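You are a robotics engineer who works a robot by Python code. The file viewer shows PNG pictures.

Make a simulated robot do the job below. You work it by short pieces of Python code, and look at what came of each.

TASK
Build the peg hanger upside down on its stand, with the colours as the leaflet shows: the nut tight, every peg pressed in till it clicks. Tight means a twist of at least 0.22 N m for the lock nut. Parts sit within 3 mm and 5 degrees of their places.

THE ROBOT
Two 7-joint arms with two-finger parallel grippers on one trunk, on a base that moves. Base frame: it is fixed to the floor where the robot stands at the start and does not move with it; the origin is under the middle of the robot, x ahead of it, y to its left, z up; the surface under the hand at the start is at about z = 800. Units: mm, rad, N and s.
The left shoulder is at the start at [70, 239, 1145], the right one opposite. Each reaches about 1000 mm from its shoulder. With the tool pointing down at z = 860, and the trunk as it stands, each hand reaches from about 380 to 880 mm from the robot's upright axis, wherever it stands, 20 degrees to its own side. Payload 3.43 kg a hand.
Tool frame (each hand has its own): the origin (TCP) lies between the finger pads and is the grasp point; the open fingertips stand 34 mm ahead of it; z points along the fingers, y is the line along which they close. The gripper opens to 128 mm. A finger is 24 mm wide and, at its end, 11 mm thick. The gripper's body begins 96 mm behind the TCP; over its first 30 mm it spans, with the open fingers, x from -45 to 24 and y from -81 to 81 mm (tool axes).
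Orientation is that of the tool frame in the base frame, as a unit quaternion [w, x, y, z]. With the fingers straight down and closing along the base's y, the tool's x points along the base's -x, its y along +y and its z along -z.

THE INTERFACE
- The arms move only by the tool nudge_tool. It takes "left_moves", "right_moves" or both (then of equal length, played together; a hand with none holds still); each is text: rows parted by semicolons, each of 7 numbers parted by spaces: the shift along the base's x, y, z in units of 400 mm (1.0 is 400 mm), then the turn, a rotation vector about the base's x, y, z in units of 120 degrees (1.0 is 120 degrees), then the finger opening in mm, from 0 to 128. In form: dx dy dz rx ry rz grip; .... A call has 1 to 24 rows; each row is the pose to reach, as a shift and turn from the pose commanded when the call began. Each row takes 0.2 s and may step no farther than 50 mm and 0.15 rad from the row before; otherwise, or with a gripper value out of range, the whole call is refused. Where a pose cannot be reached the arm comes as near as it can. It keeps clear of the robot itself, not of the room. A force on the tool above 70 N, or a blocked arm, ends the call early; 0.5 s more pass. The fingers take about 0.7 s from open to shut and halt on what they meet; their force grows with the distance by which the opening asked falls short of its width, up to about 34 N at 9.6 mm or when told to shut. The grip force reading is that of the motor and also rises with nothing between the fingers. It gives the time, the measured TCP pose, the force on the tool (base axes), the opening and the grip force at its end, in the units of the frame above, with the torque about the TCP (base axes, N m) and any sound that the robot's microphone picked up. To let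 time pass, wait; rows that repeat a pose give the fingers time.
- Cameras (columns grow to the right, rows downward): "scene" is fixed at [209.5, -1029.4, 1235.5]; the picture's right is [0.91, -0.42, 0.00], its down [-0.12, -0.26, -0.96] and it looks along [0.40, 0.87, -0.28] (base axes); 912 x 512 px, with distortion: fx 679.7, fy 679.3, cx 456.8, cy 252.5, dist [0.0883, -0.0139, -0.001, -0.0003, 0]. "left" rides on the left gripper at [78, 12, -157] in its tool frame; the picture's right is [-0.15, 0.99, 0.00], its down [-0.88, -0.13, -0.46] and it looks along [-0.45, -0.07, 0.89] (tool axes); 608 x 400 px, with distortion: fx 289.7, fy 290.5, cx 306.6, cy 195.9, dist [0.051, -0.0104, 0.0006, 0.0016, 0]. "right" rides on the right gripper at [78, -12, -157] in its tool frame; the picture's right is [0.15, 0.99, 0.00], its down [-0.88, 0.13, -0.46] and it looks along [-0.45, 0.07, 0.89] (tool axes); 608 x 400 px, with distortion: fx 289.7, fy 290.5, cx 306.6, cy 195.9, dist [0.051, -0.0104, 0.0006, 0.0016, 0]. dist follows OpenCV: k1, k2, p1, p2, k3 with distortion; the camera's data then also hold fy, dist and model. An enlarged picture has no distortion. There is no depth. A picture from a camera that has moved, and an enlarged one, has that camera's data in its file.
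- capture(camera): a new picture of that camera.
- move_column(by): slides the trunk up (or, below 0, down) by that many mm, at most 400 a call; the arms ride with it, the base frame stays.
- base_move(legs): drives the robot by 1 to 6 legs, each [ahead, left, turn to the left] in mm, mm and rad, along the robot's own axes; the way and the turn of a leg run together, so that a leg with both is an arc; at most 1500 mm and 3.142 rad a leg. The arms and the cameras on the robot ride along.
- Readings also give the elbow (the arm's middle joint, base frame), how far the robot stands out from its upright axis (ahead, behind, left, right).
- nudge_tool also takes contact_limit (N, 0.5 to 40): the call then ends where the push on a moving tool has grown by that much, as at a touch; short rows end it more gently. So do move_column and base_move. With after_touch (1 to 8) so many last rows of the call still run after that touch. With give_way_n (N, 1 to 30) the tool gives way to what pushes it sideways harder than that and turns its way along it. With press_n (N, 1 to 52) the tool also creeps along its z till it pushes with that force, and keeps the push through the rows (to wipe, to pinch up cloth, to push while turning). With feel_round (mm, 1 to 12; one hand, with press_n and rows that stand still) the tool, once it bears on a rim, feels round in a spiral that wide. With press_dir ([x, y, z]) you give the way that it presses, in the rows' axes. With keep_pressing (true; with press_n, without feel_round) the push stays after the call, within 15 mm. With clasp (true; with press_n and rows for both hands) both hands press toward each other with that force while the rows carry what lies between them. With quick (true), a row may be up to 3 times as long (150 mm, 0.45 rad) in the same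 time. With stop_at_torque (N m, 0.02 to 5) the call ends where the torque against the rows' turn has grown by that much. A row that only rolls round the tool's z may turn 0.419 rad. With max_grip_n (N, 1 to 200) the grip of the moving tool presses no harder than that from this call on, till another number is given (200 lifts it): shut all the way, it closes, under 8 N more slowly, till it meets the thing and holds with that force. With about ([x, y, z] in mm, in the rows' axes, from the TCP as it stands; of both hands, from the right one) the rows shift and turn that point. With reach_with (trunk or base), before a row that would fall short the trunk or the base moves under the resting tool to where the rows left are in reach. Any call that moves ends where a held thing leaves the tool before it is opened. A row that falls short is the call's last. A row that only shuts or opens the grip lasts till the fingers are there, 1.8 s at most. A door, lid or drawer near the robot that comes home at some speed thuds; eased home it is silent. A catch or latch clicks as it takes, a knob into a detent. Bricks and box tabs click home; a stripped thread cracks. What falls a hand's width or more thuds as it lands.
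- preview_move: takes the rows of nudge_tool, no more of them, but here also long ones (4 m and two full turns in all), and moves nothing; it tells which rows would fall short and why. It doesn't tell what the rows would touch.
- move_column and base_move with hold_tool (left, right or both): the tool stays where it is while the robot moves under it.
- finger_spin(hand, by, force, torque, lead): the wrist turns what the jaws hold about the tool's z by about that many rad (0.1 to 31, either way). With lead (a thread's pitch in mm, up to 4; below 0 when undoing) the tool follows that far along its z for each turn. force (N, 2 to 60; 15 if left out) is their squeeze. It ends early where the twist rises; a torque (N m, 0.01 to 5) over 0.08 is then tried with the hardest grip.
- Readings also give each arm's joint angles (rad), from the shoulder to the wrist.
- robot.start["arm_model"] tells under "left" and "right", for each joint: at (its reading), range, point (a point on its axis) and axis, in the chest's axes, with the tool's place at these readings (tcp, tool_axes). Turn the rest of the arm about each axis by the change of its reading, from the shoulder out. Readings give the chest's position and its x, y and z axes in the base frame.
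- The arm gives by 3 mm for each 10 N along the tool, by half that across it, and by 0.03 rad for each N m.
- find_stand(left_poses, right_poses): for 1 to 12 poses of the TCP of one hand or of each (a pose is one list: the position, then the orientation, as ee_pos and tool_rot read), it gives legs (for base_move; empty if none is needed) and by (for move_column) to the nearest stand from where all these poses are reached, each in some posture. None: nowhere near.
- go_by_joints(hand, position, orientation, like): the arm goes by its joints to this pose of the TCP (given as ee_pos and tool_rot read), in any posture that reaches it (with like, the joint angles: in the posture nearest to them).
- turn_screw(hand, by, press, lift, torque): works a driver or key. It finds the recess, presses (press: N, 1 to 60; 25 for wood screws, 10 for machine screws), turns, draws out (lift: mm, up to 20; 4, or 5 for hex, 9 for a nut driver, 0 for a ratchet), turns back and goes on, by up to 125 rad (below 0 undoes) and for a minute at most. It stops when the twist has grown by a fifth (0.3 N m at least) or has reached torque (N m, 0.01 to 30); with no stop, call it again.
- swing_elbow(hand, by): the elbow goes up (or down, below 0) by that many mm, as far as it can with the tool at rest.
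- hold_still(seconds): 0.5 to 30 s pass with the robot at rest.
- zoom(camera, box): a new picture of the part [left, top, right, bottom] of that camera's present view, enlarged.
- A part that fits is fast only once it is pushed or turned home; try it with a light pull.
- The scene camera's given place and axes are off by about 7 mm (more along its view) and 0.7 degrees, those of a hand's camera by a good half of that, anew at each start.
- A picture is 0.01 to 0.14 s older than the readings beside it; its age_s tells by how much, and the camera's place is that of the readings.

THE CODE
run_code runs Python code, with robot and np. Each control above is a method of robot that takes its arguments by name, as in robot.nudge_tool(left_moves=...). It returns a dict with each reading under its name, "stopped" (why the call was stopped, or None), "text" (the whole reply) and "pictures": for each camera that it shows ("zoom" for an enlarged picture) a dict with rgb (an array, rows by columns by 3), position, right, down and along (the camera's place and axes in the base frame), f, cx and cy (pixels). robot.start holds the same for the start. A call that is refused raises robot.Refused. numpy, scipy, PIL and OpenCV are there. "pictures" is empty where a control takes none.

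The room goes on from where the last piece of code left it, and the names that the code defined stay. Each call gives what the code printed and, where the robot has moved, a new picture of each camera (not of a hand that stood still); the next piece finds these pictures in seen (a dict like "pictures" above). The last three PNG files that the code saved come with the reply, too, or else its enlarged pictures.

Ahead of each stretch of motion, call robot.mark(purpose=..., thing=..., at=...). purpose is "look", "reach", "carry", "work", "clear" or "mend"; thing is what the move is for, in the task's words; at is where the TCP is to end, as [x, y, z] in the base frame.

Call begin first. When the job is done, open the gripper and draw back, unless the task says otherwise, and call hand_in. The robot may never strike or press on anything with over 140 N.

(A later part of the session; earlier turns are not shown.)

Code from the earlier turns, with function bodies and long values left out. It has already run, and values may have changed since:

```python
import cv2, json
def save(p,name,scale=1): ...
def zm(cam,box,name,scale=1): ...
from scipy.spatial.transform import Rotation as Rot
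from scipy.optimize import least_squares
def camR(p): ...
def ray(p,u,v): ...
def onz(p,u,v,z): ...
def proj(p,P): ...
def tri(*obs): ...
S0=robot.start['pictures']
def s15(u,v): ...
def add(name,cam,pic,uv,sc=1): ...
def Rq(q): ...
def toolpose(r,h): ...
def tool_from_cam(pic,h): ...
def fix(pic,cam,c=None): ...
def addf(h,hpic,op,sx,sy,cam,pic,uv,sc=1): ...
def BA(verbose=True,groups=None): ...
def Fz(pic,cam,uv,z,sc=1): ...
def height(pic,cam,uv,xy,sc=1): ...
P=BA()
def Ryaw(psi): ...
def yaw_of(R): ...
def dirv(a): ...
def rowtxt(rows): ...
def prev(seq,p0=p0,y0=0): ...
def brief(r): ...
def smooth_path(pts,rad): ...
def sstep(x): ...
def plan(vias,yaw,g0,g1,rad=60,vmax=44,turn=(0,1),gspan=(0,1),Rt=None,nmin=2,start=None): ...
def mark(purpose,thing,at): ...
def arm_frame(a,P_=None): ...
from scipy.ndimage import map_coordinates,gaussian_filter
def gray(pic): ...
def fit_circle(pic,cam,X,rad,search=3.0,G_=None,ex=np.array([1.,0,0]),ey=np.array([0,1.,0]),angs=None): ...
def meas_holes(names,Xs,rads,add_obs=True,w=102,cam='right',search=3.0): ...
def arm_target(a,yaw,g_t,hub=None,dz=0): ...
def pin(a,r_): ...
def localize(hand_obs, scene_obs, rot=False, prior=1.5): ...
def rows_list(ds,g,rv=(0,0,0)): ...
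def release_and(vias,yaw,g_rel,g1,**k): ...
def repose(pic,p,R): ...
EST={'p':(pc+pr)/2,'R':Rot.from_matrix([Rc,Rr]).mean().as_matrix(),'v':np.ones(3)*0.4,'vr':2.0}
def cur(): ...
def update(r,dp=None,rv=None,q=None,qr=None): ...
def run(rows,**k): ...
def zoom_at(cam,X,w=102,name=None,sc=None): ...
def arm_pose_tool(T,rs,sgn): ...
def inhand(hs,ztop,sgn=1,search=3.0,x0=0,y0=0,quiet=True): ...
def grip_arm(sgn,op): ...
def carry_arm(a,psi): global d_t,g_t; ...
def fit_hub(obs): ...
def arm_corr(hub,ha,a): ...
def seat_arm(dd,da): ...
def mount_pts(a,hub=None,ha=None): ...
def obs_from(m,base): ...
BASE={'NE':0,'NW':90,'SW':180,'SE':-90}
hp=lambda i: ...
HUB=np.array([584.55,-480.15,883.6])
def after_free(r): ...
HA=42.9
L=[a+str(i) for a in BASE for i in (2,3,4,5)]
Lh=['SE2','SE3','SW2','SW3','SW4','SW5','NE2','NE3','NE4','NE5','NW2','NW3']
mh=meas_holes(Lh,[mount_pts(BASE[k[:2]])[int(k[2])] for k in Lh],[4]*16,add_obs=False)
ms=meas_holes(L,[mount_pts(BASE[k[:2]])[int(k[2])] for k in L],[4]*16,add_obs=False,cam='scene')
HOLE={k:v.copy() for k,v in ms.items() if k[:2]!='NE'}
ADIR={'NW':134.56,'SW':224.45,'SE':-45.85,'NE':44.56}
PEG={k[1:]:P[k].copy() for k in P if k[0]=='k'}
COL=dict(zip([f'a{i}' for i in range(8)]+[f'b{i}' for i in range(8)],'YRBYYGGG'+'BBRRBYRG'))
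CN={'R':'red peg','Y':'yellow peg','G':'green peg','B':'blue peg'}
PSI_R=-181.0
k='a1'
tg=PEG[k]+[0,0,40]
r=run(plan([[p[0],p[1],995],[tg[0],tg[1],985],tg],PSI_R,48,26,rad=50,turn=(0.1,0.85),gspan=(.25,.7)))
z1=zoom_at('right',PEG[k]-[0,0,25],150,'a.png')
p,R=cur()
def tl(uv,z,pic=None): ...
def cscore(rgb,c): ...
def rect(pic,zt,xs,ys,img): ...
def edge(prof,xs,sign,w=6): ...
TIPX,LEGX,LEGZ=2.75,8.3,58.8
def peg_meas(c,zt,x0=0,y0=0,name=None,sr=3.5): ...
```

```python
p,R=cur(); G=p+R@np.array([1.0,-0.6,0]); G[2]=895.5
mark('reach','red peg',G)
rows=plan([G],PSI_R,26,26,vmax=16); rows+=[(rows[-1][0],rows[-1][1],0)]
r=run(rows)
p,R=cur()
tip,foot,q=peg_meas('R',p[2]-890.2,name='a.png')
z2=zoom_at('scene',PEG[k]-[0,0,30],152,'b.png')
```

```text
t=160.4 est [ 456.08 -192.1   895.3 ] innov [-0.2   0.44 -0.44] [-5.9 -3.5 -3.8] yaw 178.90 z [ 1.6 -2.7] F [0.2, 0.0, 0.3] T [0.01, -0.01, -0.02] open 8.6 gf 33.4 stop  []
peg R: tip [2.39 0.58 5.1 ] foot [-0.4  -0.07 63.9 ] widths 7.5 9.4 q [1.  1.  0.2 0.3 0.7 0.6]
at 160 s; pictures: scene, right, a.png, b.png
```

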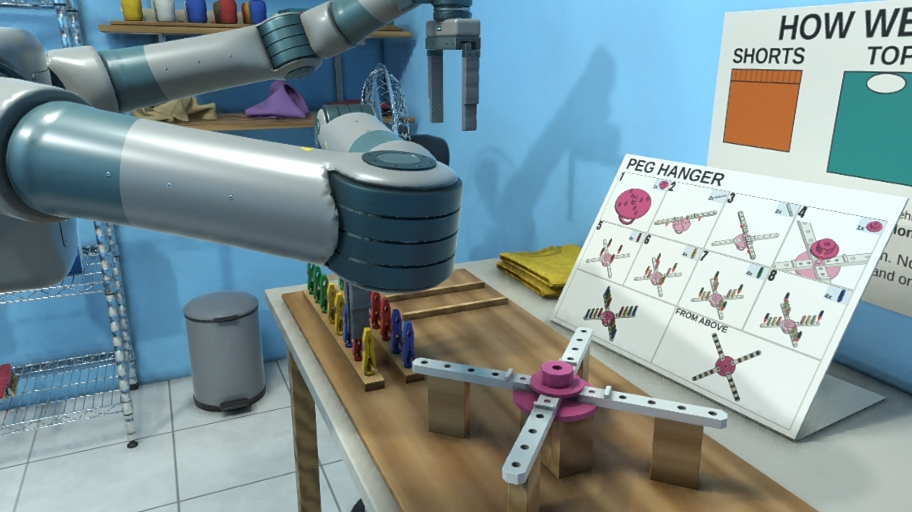

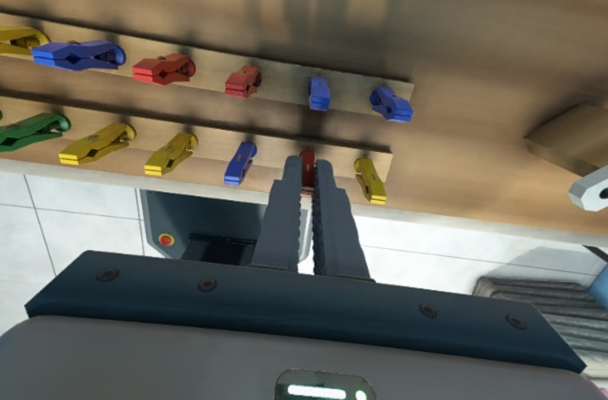

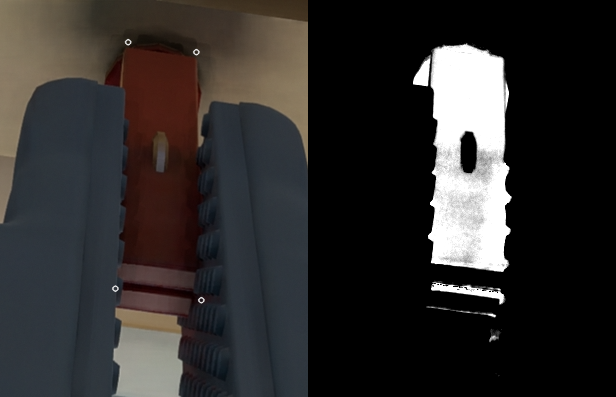

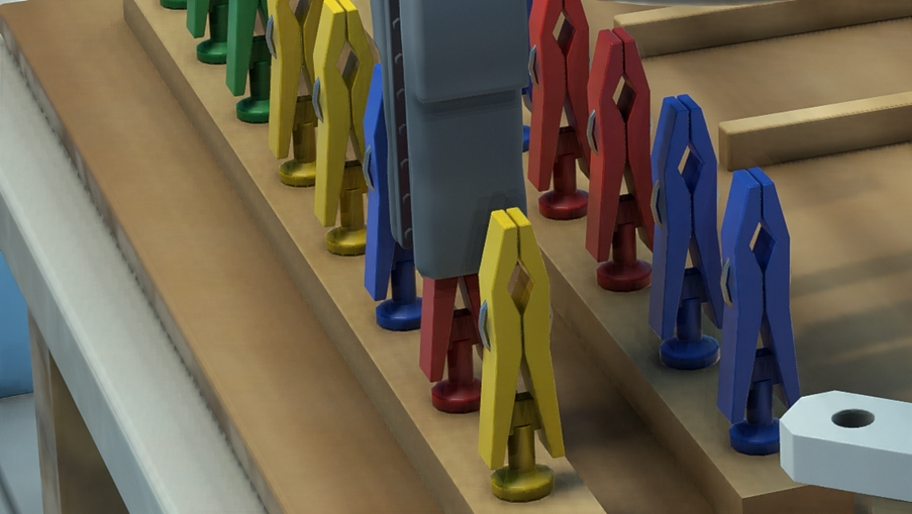

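```python
def cscore(rgb,c):
    f=rgb.astype(float)+4; r_,g_,b_=f[...,0],f[...,1],f[...,2]
    if c=='R': return np.clip(((r_+b_-2*g_)/r_-0.12)/0.2,0,1)*np.clip(((r_-b_)/r_-0.05)/0.1,0,1)
    if c=='B': return np.clip(((b_-np.maximum(r_,g_))/b_-0.2)/0.15,0,1)
    if c=='G': return np.clip(((g_-r_)/g_-0.2)/0.15,0,1)*np.clip(((g_-b_)/g_-0.02)/0.08,0,1)
    if c=='Y': return np.clip(((g_-b_)/g_-0.38)/0.15,0,1)*np.clip((g_/r_-0.72)/0.08,0,1)
ZT=5.6
tip,foot,q=peg_meas('R',ZT)
PSI_H={'NW':ADIR['NW']-270,'SE':ADIR['SE']-90,'SW':ADIR['SW']-450,'NE':ADIR['NE']-270}; print(PSI_H)
h='SW2'; p,R=cur(); tg=HOLE[h]+[0,0,ZT+76+16]
mark('carry','red peg',HOLE[h]+[0,0,ZT+66])
r=run(plan([[p[0],p[1],1025],[tg[0],tg[1],1025],tg],PSI_H[h[:2]],0,0,rad=70,turn=(0.2,0.85)))
tip,foot,q=peg_meas('R',ZT)
p,R=cur()
z1=zoom_at('right',p+R@np.array([0,0,70]),130,'a.png')
z2=zoom_at('scene',p+R@np.array([0,0,68]),152,'b.png')
```

```text
peg R: tip [-0.15  0.72  5.6 ] foot [-0.56 -0.06 64.4 ] widths 8.1 9.6 q [0.8 1.  0.6 0.6 0.7 0.6]
{'NW': -135.44, 'SE': -135.85, 'SW': -225.55, 'NE': -225.44}
t=163.6 est [ 535.69 -527.14  991.98] innov [-0.34 -0.62  1.29] [-2.8  1.6  1.5] yaw 134.50 z [-1.  -1.7] F [0.1, -0.7, -0.3] T [-0.01, 0.0, 0.01] open 8.6 gf 33.5 stop  []
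peg R: tip [2.06 0.5  5.6 ] foot [-0.49  0.02 64.4 ] widths 7.7 9.5 q [0.9 1.  0.6 0.5 0.5 0.4]
at 164 s; pictures: scene, right, a.png, b.png
```

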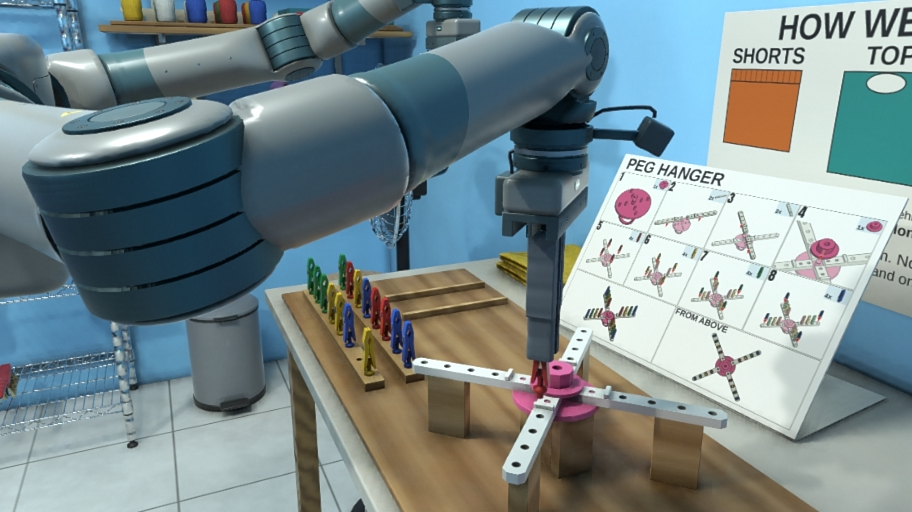

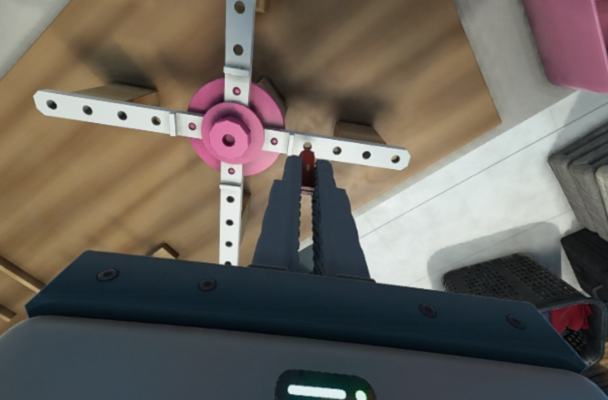

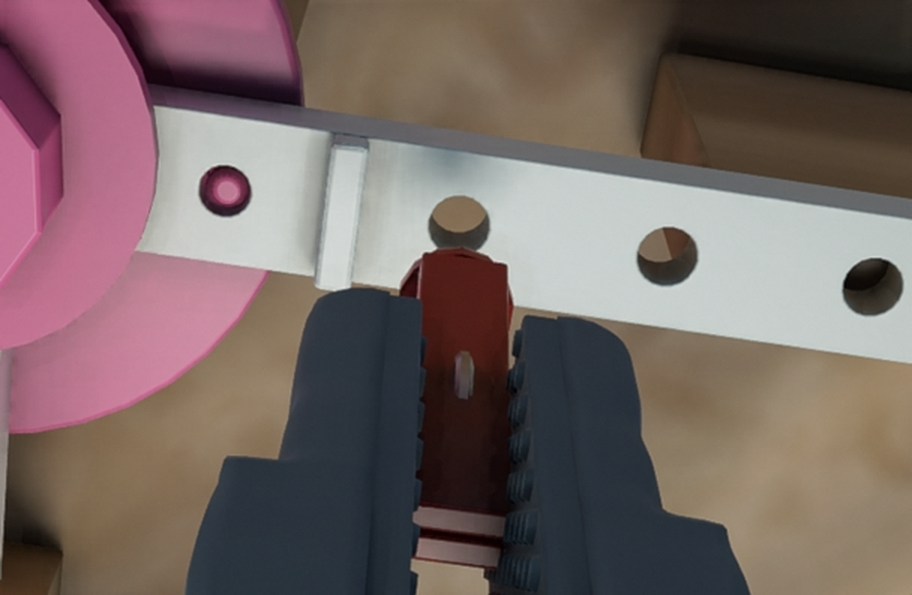

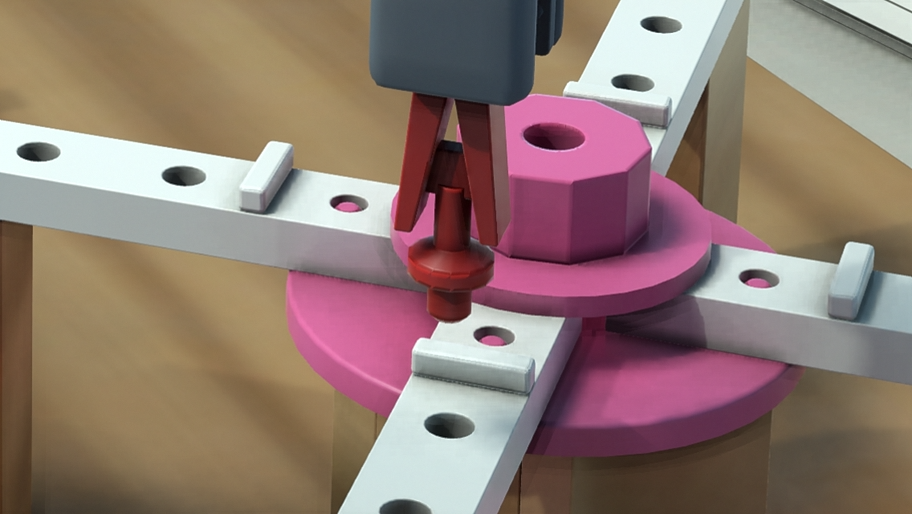

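```python
FILLED=set()
def hole_fit(h,verbose=True):
    # rigid shift of the measured hole pattern as seen by the hand camera; returns the target hole in the tool frame
    p,R=cur(); F0=fix(repose(S0['right'],p,R),'right'); C=F0['position']; obs=[]
    for k_,X in HOLE.items():
        if k_ in FILLED: continue
        t=R.T@(X-p); u,v=proj(F0,X)[0]
        if not(25<u<583 and 14<v<235): continue
        z=zoom_at('right',X); angs=None
        if k_==h: angs=np.arange(-112.5,113,7.5)
        Y,r_,e,sc=fit_circle(z,'right',X,4.0,3.5,ex=np.r_[R[:2,0],0],ey=np.r_[R[:2,1],0],angs=angs)
        if sc>35 and e<0.09 and abs(r_-4)<0.2: obs.append((k_,Y))
    X=np.array([HOLE[k_] for k_,_ in obs]); D=np.array([Y-C for _,Y in obs]); D/=np.linalg.norm(D,axis=1)[:,None]
    w=np.array([3 if k_==h else 2 if k_[:2]==h[:2] else 1 for k_,_ in obs])[:,None]
    def mod(x,X): return HOLE[h]+(X-HOLE[h])@Rot.from_rotvec([x[4],x[5],x[3]]).as_matrix().T+x[:3]
    def res(x):
        Q=mod(x,X)-C; return np.r_[(w*(Q-(Q*D).sum(1)[:,None]*D)).ravel()/0.3,x[:3]/[3,3,1.0],x[3]/0.02,x[4:]/0.003]
    s=least_squares(res,np.zeros(6),loss='soft_l1'); Hh=HOLE[h]+s.x[:3]
    for k_,Y in obs:
        if k_==h: Hh2=C+(Y-C)*(Hh[2]-C[2])/(Y[2]-C[2]); print('direct-fit',(Hh2-Hh)[:2],end=' '); Hh=Hh2
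    e=np.linalg.norm(s.fun[:-6].reshape(-1,3),axis=1)*0.3/w[:,0]
    t=R.T@(Hh-p); print('hole',h,'shift',s.x[:3],'dyaw',np.degrees(s.x[3]).round(2),'tool',t,[k_ for k_,_ in obs],'maxres',e.max().round(2))
    return t,np.degrees(s.x[3]),len(obs)
ht,dyaw,n=hole_fit(h)
p,R=cur()
o,d=ray(fix(z2,'scene'),449,311); o2,d2=ray(fix(z2,'scene'),449,425.5)
Hs=onz(fix(z2,'scene'),449,425.5,893.6); off=p+R@ht-Hs; print('est frame - scene frame',off)
for nm,uv in [('stem end',(449,311)),('collar bottom',(451,273)),('leg L',(395,229)),('leg R',(497,245))]:
    o,d=ray(fix(z2,'scene'),*uv); o=R.T@(o+off-p); d=R.T@d; y0=4.75 if nm[:3]=='leg' else 0; print(nm,o+d*(y0-o[1])/d[1])
```

```text
direct-fit [0.04 0.03] hole SW2 shift [-0.55 -0.79  0.41] dyaw -0.02 tool [ 0.02  0.31 97.96] ['NW2', 'NW3', 'SW2', 'SW3', 'SW4', 'SW5', 'SE2', 'NE2', 'NE3', 'NE4', 'NE5'] maxres 0.34
est frame - scene frame [-0.48 -0.71  0.41]
stem end [-0.73  0.   77.75]
collar bottom [-0.63  0.   71.  ]
leg L [-8.81  4.75 62.41]
leg R [ 7.62  4.75 62.22]
at 164 s; pictures: 335_zoom.png, 336_zoom.png, 337_zoom.png
```

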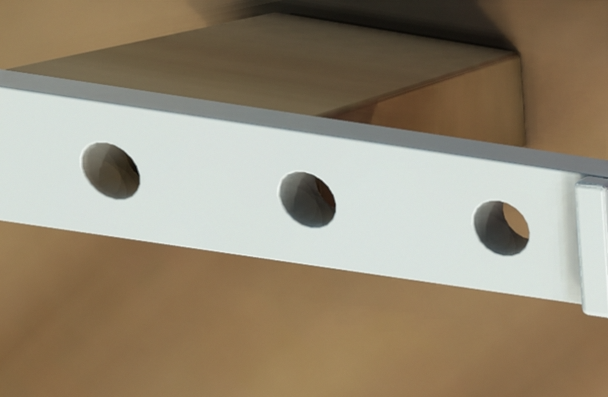

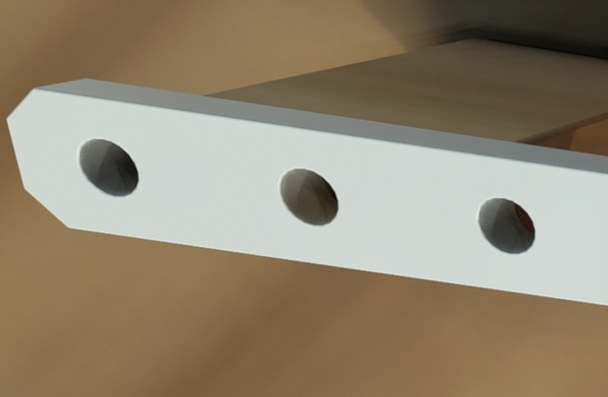

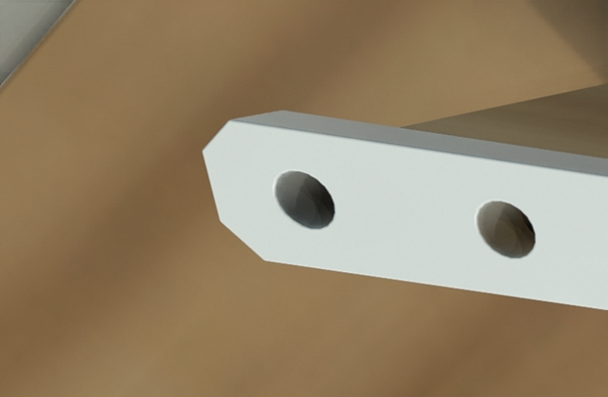

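```python
p,R=cur(); dd=R@(ht-np.array([-0.7,-0.1,71.2])); print(dd); p_h=p.copy(); seat=p+dd
mark('carry','red peg',seat)
H=-dd[2]
r=run(rows_list([[dd[0],dd[1],-z] for z in (4,9,14,18,21,24,H,H+3)],0),contact_limit=6)
p,R=cur(); print('above seat',p[2]-seat[2])
z2=zoom_at('scene',HOLE[h]+[0,0,20],152,'b.png')
```

```text
[  0.19  -0.85 -26.76]
t=165.6 est [ 536.06 -527.56  970.45] innov [0.36 0.85 8.27] [-0.8  2.8  2.2] yaw 134.57 z [-2.5 -2.1] F [-0.1, -0.5, -1.6] T [-0.05, 0.06, 0.01] open 8.6 gf 33.7 stop stopped in row 8 (right hand): the force on the tool changed by as much as was asked; the  []
above seat 5.235681700891519
at 166 s; pictures: scene, right, b.png
```

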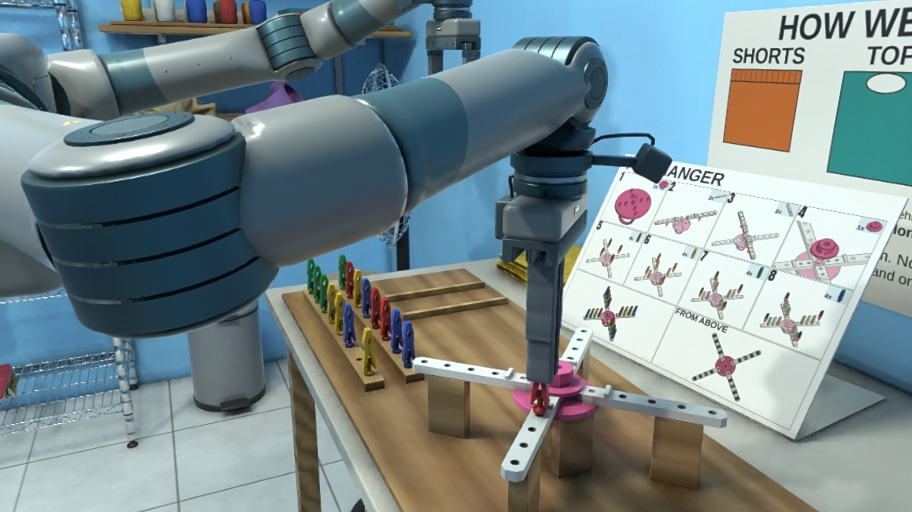

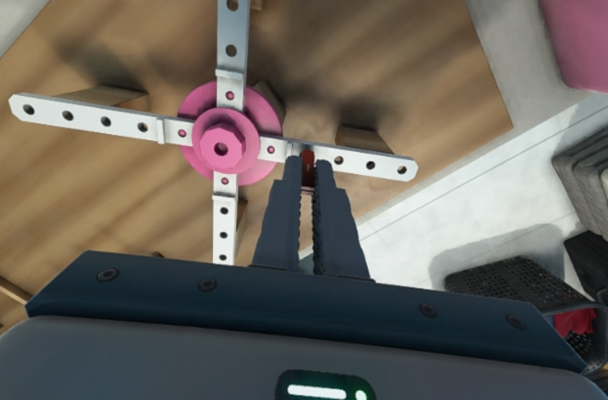

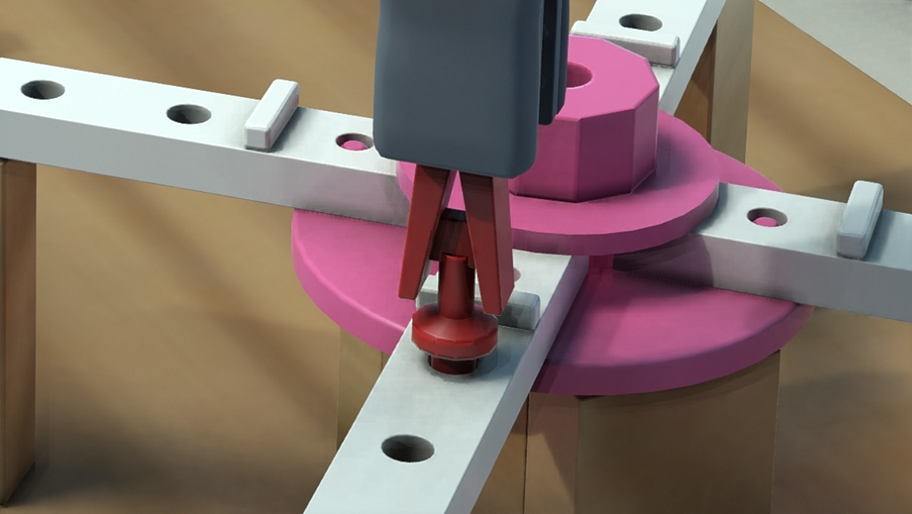

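```python
mark('work','red peg',seat)
r=run(rows_list([[0,0,-z] for z in (2.5,5,7,9,11,12.5)],0),contact_limit=22)
p,R=cur(); print('above seat',p[2]-seat[2])
print({k:v for k,v in r.items() if k not in('text','pictures') and not k.startswith(('left_','right_'))})
z2=zoom_at('scene',HOLE[h]+[0,0,20],152,'b.png')
```

```text
t=167.2 est [ 536.17 -527.49  964.82] innov [0.28 0.21 6.92] [-2.  -4.2 -0.8] yaw 134.55 z [-0.8 -2.8] F [-1.3, -0.5, 11.7] T [-0.11, 0.1, 0.0] open 8.6 gf 34.2 stop  ['heard: snap']
above seat -0.39995812154927535
{'stopped': None, 't': 167.2, "right joints allow a turn about the tool's z of": [1.745, -4.189], 'trunk travel left (down, up)': [-628.0, 312.0], 'robot x, y, heading': [0.9, -3.6, -0.001], 'stands out': [786.0, 299.0, 380.0, 716.0], 'chest position': [3.6, -2.0, 1147.3], 'chest axes': [[1.0, -0.0001, -0.0031], [0.0002, 1.0, 0.0009], [0.0031, -0.0009, 1.0]], 'heard': 'snap'}
at 167 s; pictures: scene, right, b.png
```

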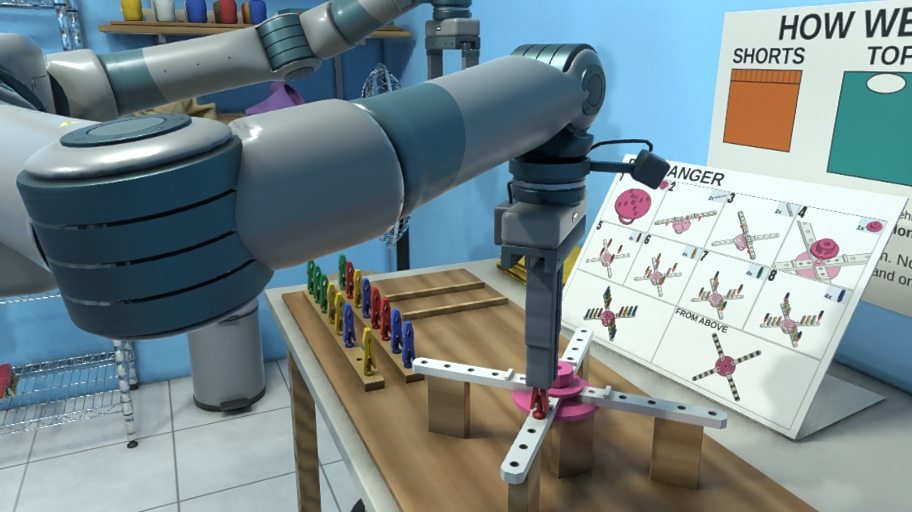

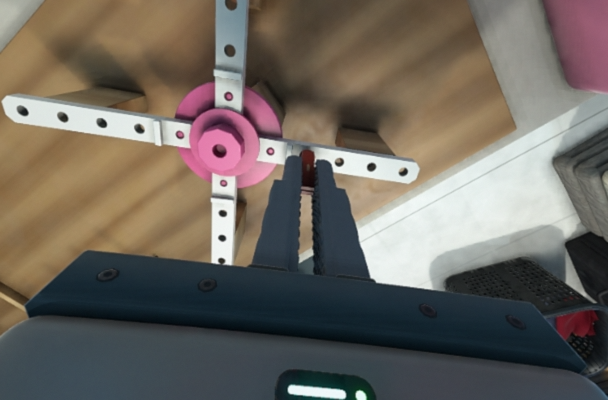

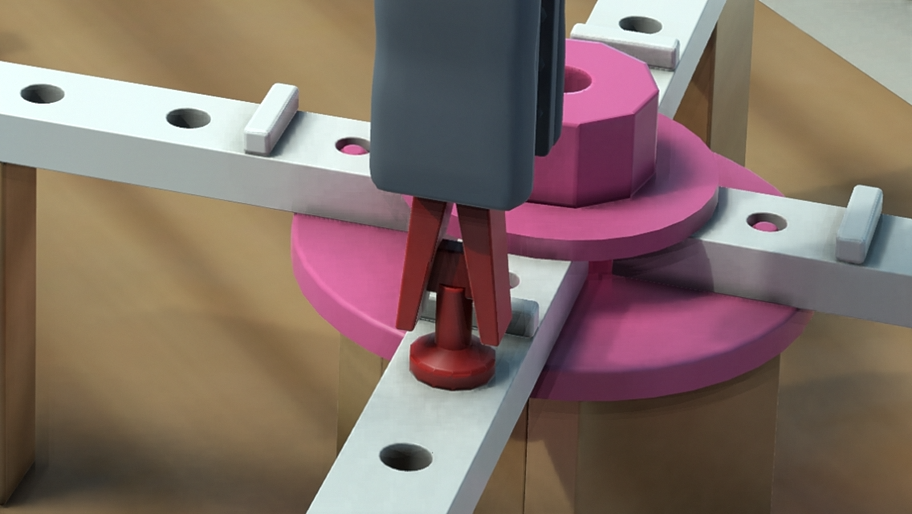

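```python
ht0,_,_=hole_fit(h)
mark('work','red peg',seat+[0,0,1.5])
EST['p'][2]-=6.9; EST['v'][2]=1.0
r=run(rows_list([[0,0,5],[0,0,8.5],[0,0,9.5],[0,0,9.5],[0,0,9.5]],0))
print(r.get('right_mean force'))
FILLED.add(h)
ht1,_,_=hole_fit(h)
z2=zoom_at('scene',HOLE[h]+[0,0,20],152,'b.png')
```

```text
hole SW2 shift [-0.57 -0.32  0.42] dyaw -0.36 tool [-0.97  0.14 70.8 ] ['NW2', 'SW3', 'SW4', 'SW5', 'SE2', 'NE2', 'NE3', 'NE4'] maxres 0.9
t=168.4 est [ 536.2  -527.53  968.01] innov [ 0.12 -0.13  0.83] [1.6 2.5 1.5] yaw 134.58 z [-1.6 -2.3] F [0.3, 0.1, -0.9] T [-0.02, -0.01, -0.03] open 8.6 gf 34.2 stop  []
[-0.13, 0.01, -0.83]
hole SW2 shift [-0.78 -0.29  3.21] dyaw -0.3 tool [-1.13  0.25 71.2 ] ['NW2', 'SW3', 'SW4', 'SW5', 'SE2', 'NE2', 'NE3', 'NE4', 'NE5'] maxres 1.05
at 168 s; pictures: scene, right, b.png
```

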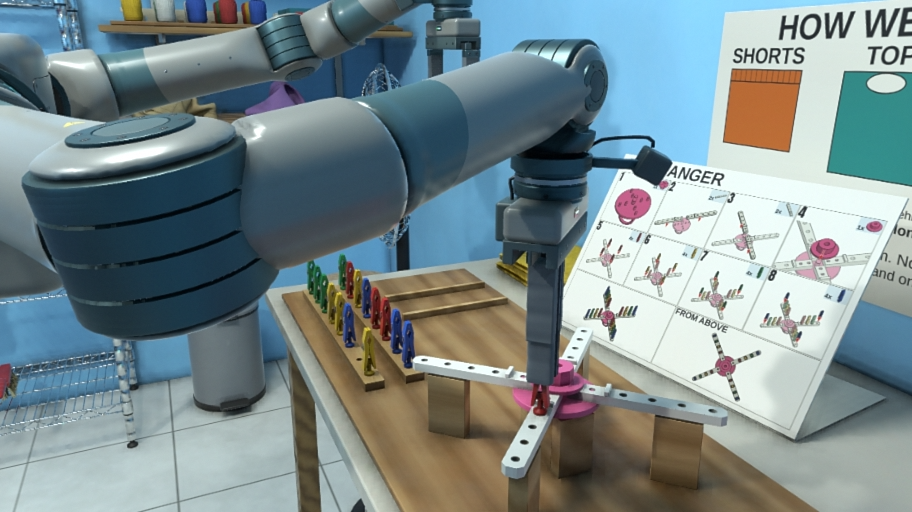

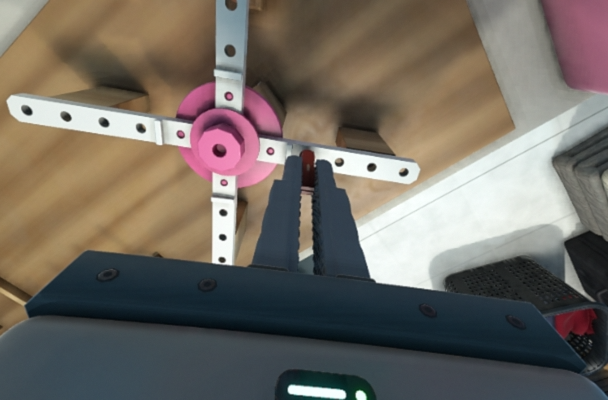

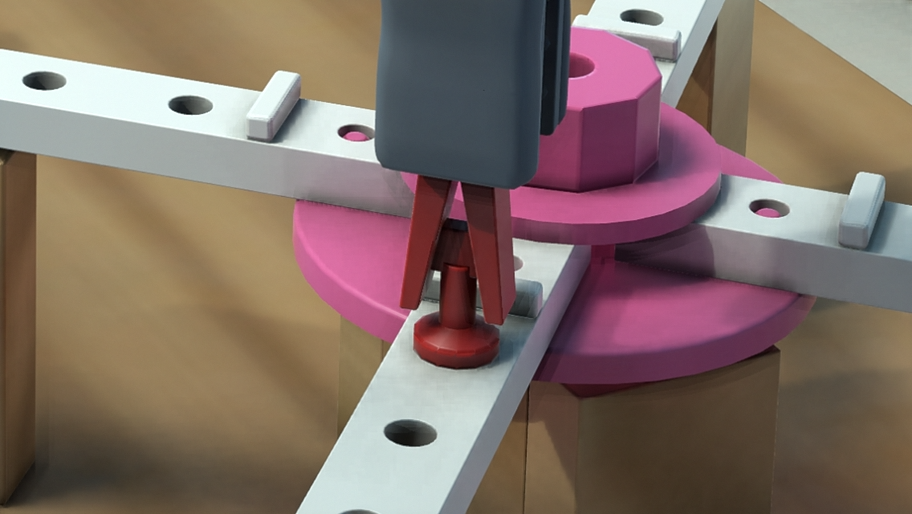

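```python
INRACK=set(PEG)-{'a1'}
def clear_ok(rows,loaded,own):
    p,R=cur(); Q=np.vstack([p]+[p+d for d,_,_ in rows]); t=np.linspace(0,len(Q)-1,len(Q)*12); Q=np.stack([np.interp(t,np.arange(len(Q)),Q[:,i]) for i in range(3)],1)
    Q=Q[(np.linalg.norm(Q[:,:2]-Q[0,:2],axis=1)>5)&(np.linalg.norm(Q[:,:2]-Q[-1,:2],axis=1)>5)]
    ob=[(PEG[k_][:2],9,890.5) for k_ in INRACK if k_ not in own]+[(HOLE[k_][:2],9,960) for k_ in FILLED]+[(HUB[:2],28,914)]+[(X[:2],22,899) for X in HOLE.values()]
    for rm,zb in ([(9,79),(21,34.5)] if loaded else [(28,34.5)]):
        for c,r_,top in ob:
            near=np.linalg.norm(Q[:,:2]-c,axis=1)<r_+rm+12
            if near.any() and (Q[near,2]-zb).min()<top+12: return False
    return True
def best_plan(tg,psi,g0,g1,loaded,own,z1s,z2s,**k):
    p,R=cur()
    for z1_,z2_ in sorted([(a,b) for a in z1s for b in z2s],key=lambda x:x[0]+x[1]+0.3*abs(x[0]-x[1])):
        rows=plan([[p[0],p[1],z1_],[tg[0],tg[1],z2_],tg],psi,g0,g1,**k)
        if clear_ok(rows,loaded,own): return rows
    raise RuntimeError('no clear path')
ST={}
def release(lift):
    p,R=cur(); mark('clear',ST['name'],p+[0,0,40])
    run(rows_list([[0,0,-lift]],0)+rows_list([[0,0,-lift]],17))
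def fetch(k):
    c=COL[k]; ST.update(k=k,c=c,name=CN[c]); tg=PEG[k]+[0,0,40]
    mark('reach',CN[c],PEG[k]+[0,0,5.5])
    run(best_plan(tg,PSI_R,17,26,False,{k},range(1045,1090,10),range(975,1060,10),rad=45,turn=(0.15,0.8),gspan=(.2,.6)))
    p,R=cur(); t0=R.T@(PEG[k]-p); tip,foot,q=peg_meas(c,p[2]-890.0,t0[0],t0[1],name='a.png')
    assert q[1]>0.4 and min(q[4:])>0.3,'peg not seen well'
    x=foot[0]-0.1; y=foot[1] if min(q[2:4])<0.4 else (tip[1]+2*foot[1])/3
    assert abs(x)<3.4 and abs(y)<3.4,'far off'
    G=p+R@np.array([x,y,0]); G[2]=895.5
    rows=plan([G],PSI_R,26,26,vmax=16); rows+=[(rows[-1][0],rows[-1][1],0)]
    r=run(rows); assert 7.5<r['right_opening']<10.5,'grip width'
    ST['zt']=cur()[0][2]-890.0; INRACK.discard(k)
def carry(h):
    ST['h']=h; zt=ST['zt']; tg=HOLE[h]+[0,0,zt+91]
    mark('carry',ST['name'],HOLE[h]+[0,0,zt+65.6])
    r=run(best_plan(tg,PSI_H[h[:2]],0,0,True,set(),range(1005,1110,10),range(1022,1110,10),rad=50,turn=(0.2,0.8)))
    assert 7.5<r['right_opening']<10.5,'grip width'
def aim():
    h=ST['h']; zt=ST['zt']; tip,foot,q=peg_meas(ST['c'],zt); ht,dyaw,n=hole_fit(h)
    p,R=cur(); stem=np.array([foot[0]-0.2,-0.1,zt+65.6]); ST['dd']=R@(ht-stem); ST['seat']=p+ST['dd']; ST['ht']=ht; print('move',ST['dd'])
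    ST['ok']=q[1]>0.4 and n>=3 and abs(foot[0])<3 and np.linalg.norm(ST['dd'][:2])<4
    za=zoom_at('right',p+R@np.array([0,0,70]),130); zb=zoom_at('scene',p+R@np.array([0,0,78]),152)
    im=np.ascontiguousarray(zb['rgb']).copy(); off=p+R@ht-HOLE[h]
    for t in (stem+[0,0,7],ht): u=proj(fix(zb,'scene'),p+R@t-off)[0]; cv2.drawMarker(im,(int(round(u[0])),int(round(u[1]))),(0,255,255),cv2.MARKER_CROSS,14,1)
    ST['img']=np.hstack([za['rgb'][:,130:478],im[58:455,306:606]]); save(ST['img'],'a.png')
ST['name']='red peg'
release(2.6); fetch('b2'); carry('NW2'); aim()
```

```text
t=169.1 est [ 535.87 -527.41  965.82] innov [-1.24  0.42  0.92] [ 3.1 -1.4 -0.1] yaw 134.58 z [-1.2 -1.5] F [0.3, 0.5, -0.2] T [-0.02, -0.02, 0.0] open 16.5 gf 0.0 stop  []
t=172.4 est [ 511.3  -146.89  930.34] innov [ 0.77 -0.53  0.23] [ 2.7 -0.9 -1.1] yaw 178.96 z [0.5 1.6] F [0.0, 0.0, 0.0] T [-0.02, -0.02, -0.02] open 25.9 gf 0.0 stop  []
peg R: tip [ 0.95 -1.81 40.34] foot [ 0.43 -1.51 99.14] widths 9.9 9.6 q [0.9 1.  1.  0.9 0.9 0.9]
t=174.1 est [ 511.72 -145.87  895.58] innov [ 0.14 -1.38  0.19] [ 4.3  1.3 -0.6] yaw 178.99 z [-0.6  1.8] F [0.0, 0.2, -0.1] T [0.06, 0.05, 0.0] open 8.8 gf 34.2 stop  []
t=177.4 est [ 539.1  -430.62  989.38] innov [ 0.96  0.72 -1.34] [-0.5 -3.9 -5.8] yaw -135.64 z [ 2.3 -0.3] F [0.3, 0.3, -0.4] T [-0.02, -0.01, -0.01] open 8.8 gf 34.2 stop  []
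peg R: tip [1.39 0.6  5.58] foot [ 0.78 -0.1  64.38] widths 7.4 9.7 q [0.7 1.  0.8 1.  0.6 0.5]
direct-fit [0.04 0.02] hole NW2 shift [-0.55 -0.46  1.2 ] dyaw 0.37 tool [-1.53 -0.31 94.58] ['NW2', 'NW3', 'NW4', 'NW5', 'SE2', 'SE3', 'SE4', 'SE5', 'NE2', 'NE3'] maxres 0.5
move [ -1.6   -1.33 -23.4 ]
at 177 s; pictures: scene, right, a.png
```

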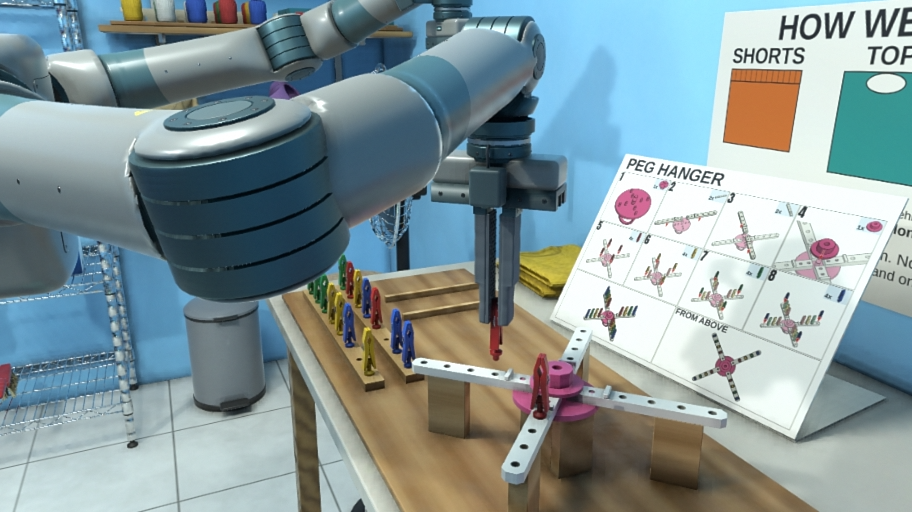

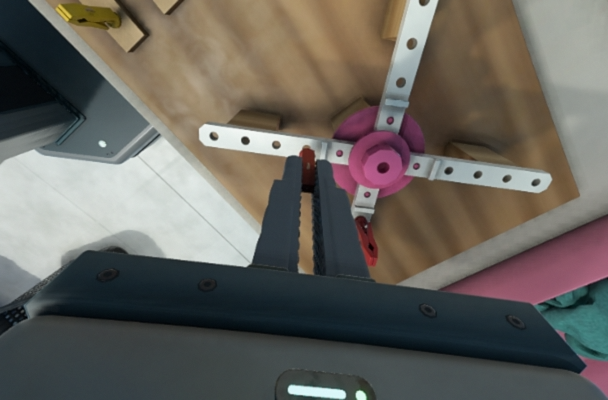

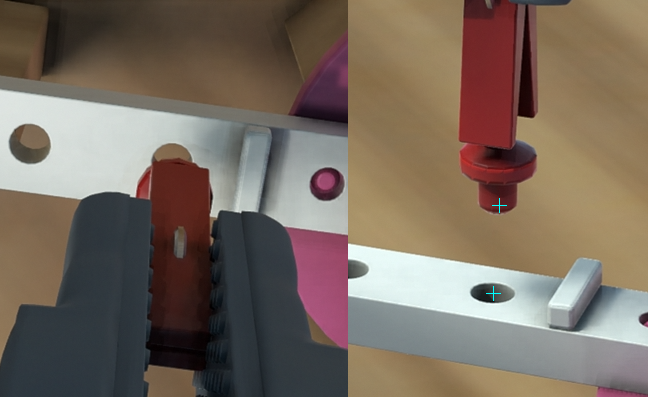

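```python
def insert(over=6.7,lim=24,pull=1.3):
    assert ST['ok']; h=ST['h']; dd=ST['dd']; H=-dd[2]; seat=ST['seat']; p0_,R=cur(); v0=EST['v'].copy()
    mark('work',ST['name'],seat)
    zs=[2.5,7,H-12,H-8,H-4,H,H+3.5,H+over]
    r=run(rows_list([[dd[0],dd[1],-z] for z in zs],0),contact_limit=lim)
    ST['snap']='snap' in str(r.get('heard','')); print('heard',r.get('heard'),'above seat',round(cur()[0][2]-seat[2],1))
    if not ST['snap']:
        zoom_at('scene',HOLE[h]+[0,0,20],152,'b.png'); raise RuntimeError('no snap')
    FILLED.add(h)
    if r['stopped']: up=pull+max(r['right_force'][2],0)*0.5; 
    else: up=over+pull; EST['p'][2]=seat[2]-over; EST['v'][2]=v0[2]+0.3
    mark('work',ST['name'],seat+[0,0,pull])
    r=run(rows_list([[0,0,up*0.6],[0,0,up],[0,0,up],[0,0,up]],0)); print('pull force',r.get('right_mean force'))
    ht,_,_=hole_fit(h); print('collar gap',round(ht[2]-ST['zt']-65.6,2))
    zb=zoom_at('scene',HOLE[h]+[0,0,20],152); save(zb['rgb'][100:460,206:706],'b.png')
    ST['lift']=pull
insert()
```

```text
t=179.3 est [ 537.47 -431.92  965.39] innov [-0.06  0.06  6.18] [ 1.1 -6.7 -2.6] yaw -135.70 z [5.2 0.2] F [0.2, -0.2, 12.0] T [-0.02, -0.11, 0.02] open 8.8 gf 33.7 stop  ['heard: snap']
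heard snap above seat -0.6
t=180.1 est [ 537.85 -431.84  967.24] innov [ 1.13  0.25 -0.07] [-1.   3.3 -0.9] yaw -135.72 z [ 4.1 -0.2] F [0.0, -1.2, -1.9] T [-0.08, 0.0, -0.01] open 8.8 gf 34.2 stop  []
pull force [0.43, -0.74, -2.11]
hole NW2 shift [-0.24 -0.44  2.52] dyaw 0.46 tool [ 0.36 -0.16 71.13] ['NW3', 'NW4', 'NW5', 'SE2', 'SE3', 'SE4', 'SE5', 'NE2', 'NE3'] maxres 0.46
collar gap -0.06
at 180 s; pictures: scene, right, b.png
```

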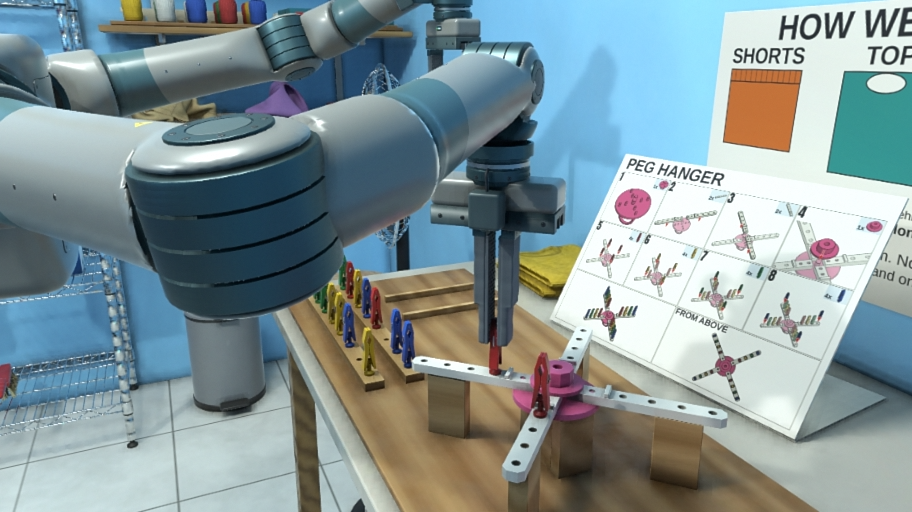

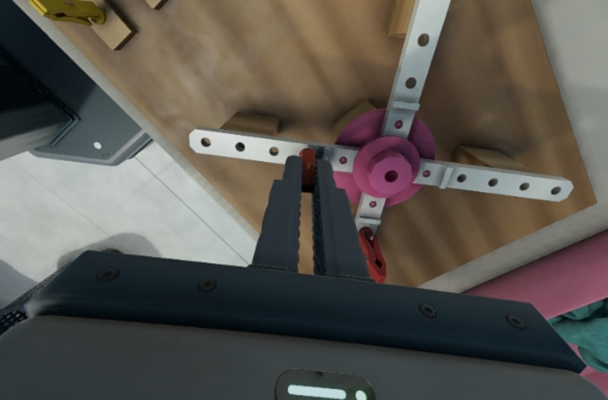

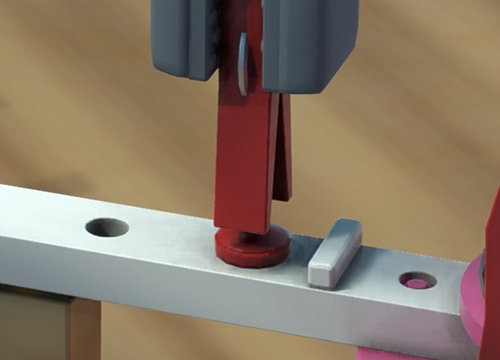

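```python
def cycle(k,h,**kw):
    release(ST['lift']); fetch(k); carry(h); aim(); insert(**kw)
cycle('b3','NE2')
```

```text
t=180.8 est [ 537.91 -431.51  966.2 ] innov [0.23 1.2  0.66] [-1.2  2.   8.8] yaw -135.58 z [ 3.5 -0.5] F [1.0, -0.3, 0.6] T [0.0, 0.03, 0.01] open 16.9 gf 0.0 stop  []
t=183.8 est [510.8  -98.8  930.66] innov [-1.28  0.48  0.78] [1.1 2.  0.2] yaw 179.01 z [-1.1  0.6] F [-0.4, -0.3, 0.3] T [-0.01, 0.02, -0.02] open 25.6 gf 0.3 stop  []
peg R: tip [ 2.66 -1.54 40.66] foot [ 2.21 -1.31 99.46] widths 10.0 9.7 q [0.9 1.  1.  1.  1.  1. ]
t=185.5 est [512.69 -97.44 895.49] innov [-0.57  0.   -0.03] [3.1 2.6 1. ] yaw 179.03 z [-1.1  1.3] F [0.2, -0.5, 0.4] T [0.04, -0.01, 0.03] open 9.0 gf 33.9 stop  []
t=188.9 est [ 633.95 -433.86  990.87] innov [-0.53 -0.84  1.32] [3.9 2.5 2.6] yaw 134.65 z [-1.5  2.3] F [0.9, 1.1, 0.0] T [-0.04, -0.04, 0.01] open 9.0 gf 33.8 stop  []
peg R: tip [2.69 0.09 5.49] foot [ 0.23  0.45 64.29] widths 8.1 8.5 q [0.9 1.  0.4 0.8 0.6 0.4]
direct-fit [ 0.08 -0.07] hole NE2 shift [-0.74 -0.21 -0.33] dyaw 0.16 tool [-0.13  0.15 97.6 ] ['SW3', 'SW4', 'SW5', 'SE2', 'SE3', 'NE2', 'NE3', 'NE4', 'NE5'] maxres 0.93
move [ -0.33   0.   -26.51]
t=191.0 est [ 633.8  -433.98  964.77] innov [ 0.43 -0.28  7.17] [-0.1 -0.9  0.9] yaw 134.67 z [-1.1  2.3] F [-0.5, -1.7, 17.3] T [-0.01, 0.07, 0.03] open 9.0 gf 33.8 stop  ['heard: snap']
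heard snap above seat 0.4
t=191.8 est [ 634.1  -433.88  965.11] innov [ 0.88  0.32 -0.93] [3.3 4.6 1.7] yaw 134.70 z [-2.7  3.4] F [0.0, 0.1, 0.5] T [0.04, 0.0, 0.01] open 9.0 gf 33.8 stop  []
pull force [-1.31, 0.69, 3.18]
hole NE2 shift [-0.62 -0.11  0.11] dyaw 0.47 tool [-0.3   0.07 71.41] ['SW3', 'SW4', 'SW5', 'SE2', 'SE3', 'NE3', 'NE4', 'NE5'] maxres 0.99
collar gap 0.32
at 192 s; pictures: scene, right, a.png, b.png
```

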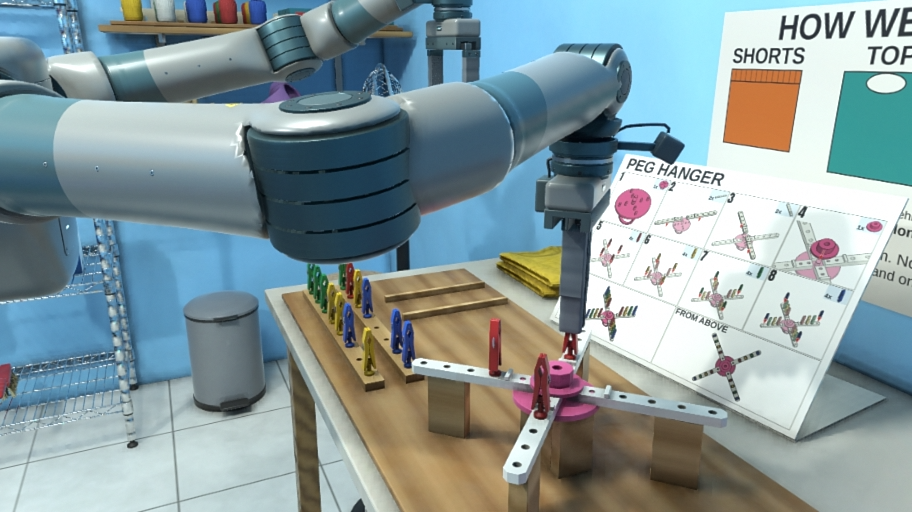

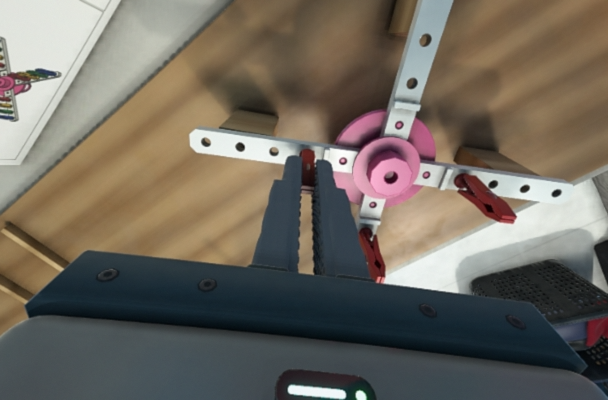

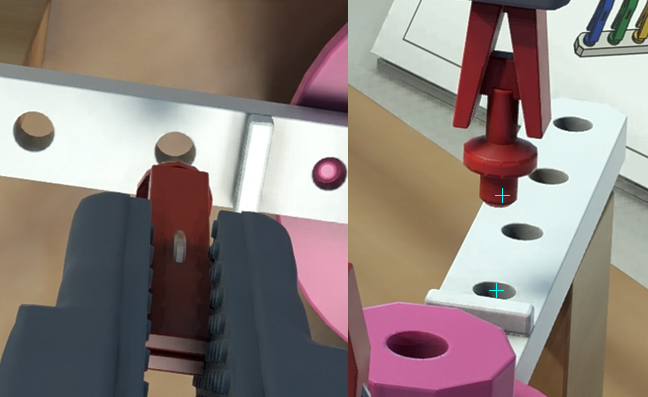

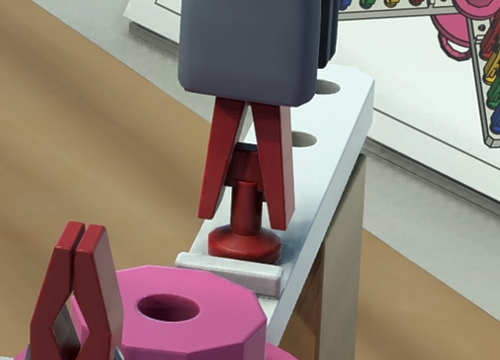

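```python
def extra_pull(d=1.6):
    r=run(rows_list([[0,0,d],[0,0,d],[0,0,d]],0)); print('pull force',r.get('right_mean force')); ST['lift']=d; return r
def insert(over=6.5,lim=26,pull=1.8):
    assert ST['ok']; h=ST['h']; dd=ST['dd']; H=-dd[2]; seat=ST['seat']; p0_,R=cur(); v0=EST['v'].copy()
    mark('work',ST['name'],seat)
    zs=[2.5,7,H-12,H-8,H-4,H,H+3.5,H+over]
    r=run(rows_list([[dd[0],dd[1],-z] for z in zs],0),contact_limit=lim)
    ST['snap']='snap' in str(r.get('heard','')); print('heard',r.get('heard'),'above seat',round(cur()[0][2]-seat[2],1))
    if not ST['snap']:
        zoom_at('scene',HOLE[h]+[0,0,20],152,'b.png'); raise RuntimeError('no snap')
    FILLED.add(h)
    if r['stopped']: up=pull+max(r['right_force'][2],0)*0.5
    else: up=over+pull; EST['p'][2]=seat[2]-over; EST['v'][2]=v0[2]+0.3
    mark('work',ST['name'],seat+[0,0,pull])
    r=run(rows_list([[0,0,up*0.6],[0,0,up],[0,0,up],[0,0,up]],0)); print('pull force',r.get('right_mean force'))
    ST['lift']=1.5
    if r['right_force'][2]>-0.2 and r['right_mean force'][2]>-0.4: extra_pull()
    ht,_,_=hole_fit(h); ST['gap']=ht[2]-ST['zt']-65.6; print('collar gap',round(ST['gap'],2))
    zb=zoom_at('scene',HOLE[h]+[0,0,20],152); save(zb['rgb'][100:460,206:706],'b.png')
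extra_pull(); ht,_,_=hole_fit('NE2'); gap=ht[2]-ST['zt']-65.6; print('gap',gap)
assert gap<0.9
cycle('b6','SE2')
```

```text
t=193.2 est [ 633.98 -433.99  966.55] innov [-0.45 -0.4  -0.41] [-2.   0.6  0.6] yaw 134.71 z [-2.8  2.8] F [0.5, 0.4, -1.5] T [-0.04, -0.02, 0.01] open 9.0 gf 34.2 stop  []
pull force [-0.02, -0.02, -0.89]
hole NE2 shift [-0.78 -0.09  1.06] dyaw 0.48 tool [-0.44 -0.03 71.9 ] ['SW3', 'SW4', 'SW5', 'SE2', 'SE3', 'NE3', 'NE4', 'NE5'] maxres 0.94
gap 0.8119581562280587
t=194.0 est [ 633.74 -433.76  965.08] innov [-0.95  0.89  0.4 ] [-3.8 -4.8  0.9] yaw 134.72 z [-1.6  1.9] F [0.5, -0.8, 0.0] T [0.0, -0.03, -0.01] open 16.9 gf 0.2 stop  []
t=198.4 est [514.79  44.08 930.27] innov [1.31 0.87 0.13] [-4.8 -3.9  0.1] yaw 179.00 z [ 2.2 -2.7] F [-0.2, -0.3, 0.0] T [-0.01, -0.02, 0.04] open 26.9 gf 0.1 stop  []
peg R: tip [ 1.02 -2.67 40.27] foot [-0.03 -2.71 99.07] widths 9.9 9.7 q [0.8 0.8 0.8 0.9 0.9 1. ]
t=200.1 est [514.31  46.59 895.47] innov [-0.97 -0.45 -0.08] [-3.1 -3.3 -0.6] yaw 178.98 z [ 1.4 -1.3] F [0.3, 0.0, 0.6] T [0.02, 0.0, -0.01] open 8.9 gf 33.8 stop  []
t=205.3 est [ 633.05 -529.04  990.75] innov [2.57 0.95 1.15] [-0.  -1.1 -2.5] yaw -135.93 z [ 0.7 -0. ] F [0.1, -0.6, -0.5] T [0.03, 0.03, 0.0] open 8.9 gf 33.9 stop  []
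peg R: tip [1.95 0.91 5.47] foot [ 1.03 -0.14 64.27] widths 6.1 9.7 q [0.6 1.  0.2 1.  0.6 0.5]
direct-fit [0.04 0.05] hole SE2 shift [0.55 1.65 0.44] dyaw 0.91 tool [ 0.07 -1.51 96.71] ['NW3', 'NW4', 'NW5', 'SW3', 'SE2', 'SE3', 'SE4', 'SE5'] maxres 0.78
move [ -1.5    0.48 -25.64]
t=207.7 est [ 631.89 -529.33  971.53] innov [ 0.69 -1.55 12.97] [ 0.3 -2.1 -2.1] yaw -136.00 z [1.9 0.2] F [1.6, 0.3, 0.8] T [-0.03, -0.1, 0.0] open 8.9 gf 33.9 stop stopped in row 8 (right hand): the force on the tool changed by as much as was asked; the  []
heard None above seat 6.4
Traceback (most recent call last):
  File "code56", line 23, in <module>
    cycle('b6','SE2')
    ~~~~~^^^^^^^^^^^^
  File "code55", line 3, in cycle
    release(ST['lift']); fetch(k); carry(h); aim(); insert(**kw)
                                                    ~~~~~~^^^^^^
  File "code56", line 11, in insert
    zoom_at('scene',HOLE[h]+[0,0,20],152,'b.png'); raise RuntimeError('no snap')
                                                   ^^^^^^^^^^^^^^^^^^^^^^^^^^^^^
RuntimeError: no snap
at 208 s; pictures: scene, right, a.png, b.png
```

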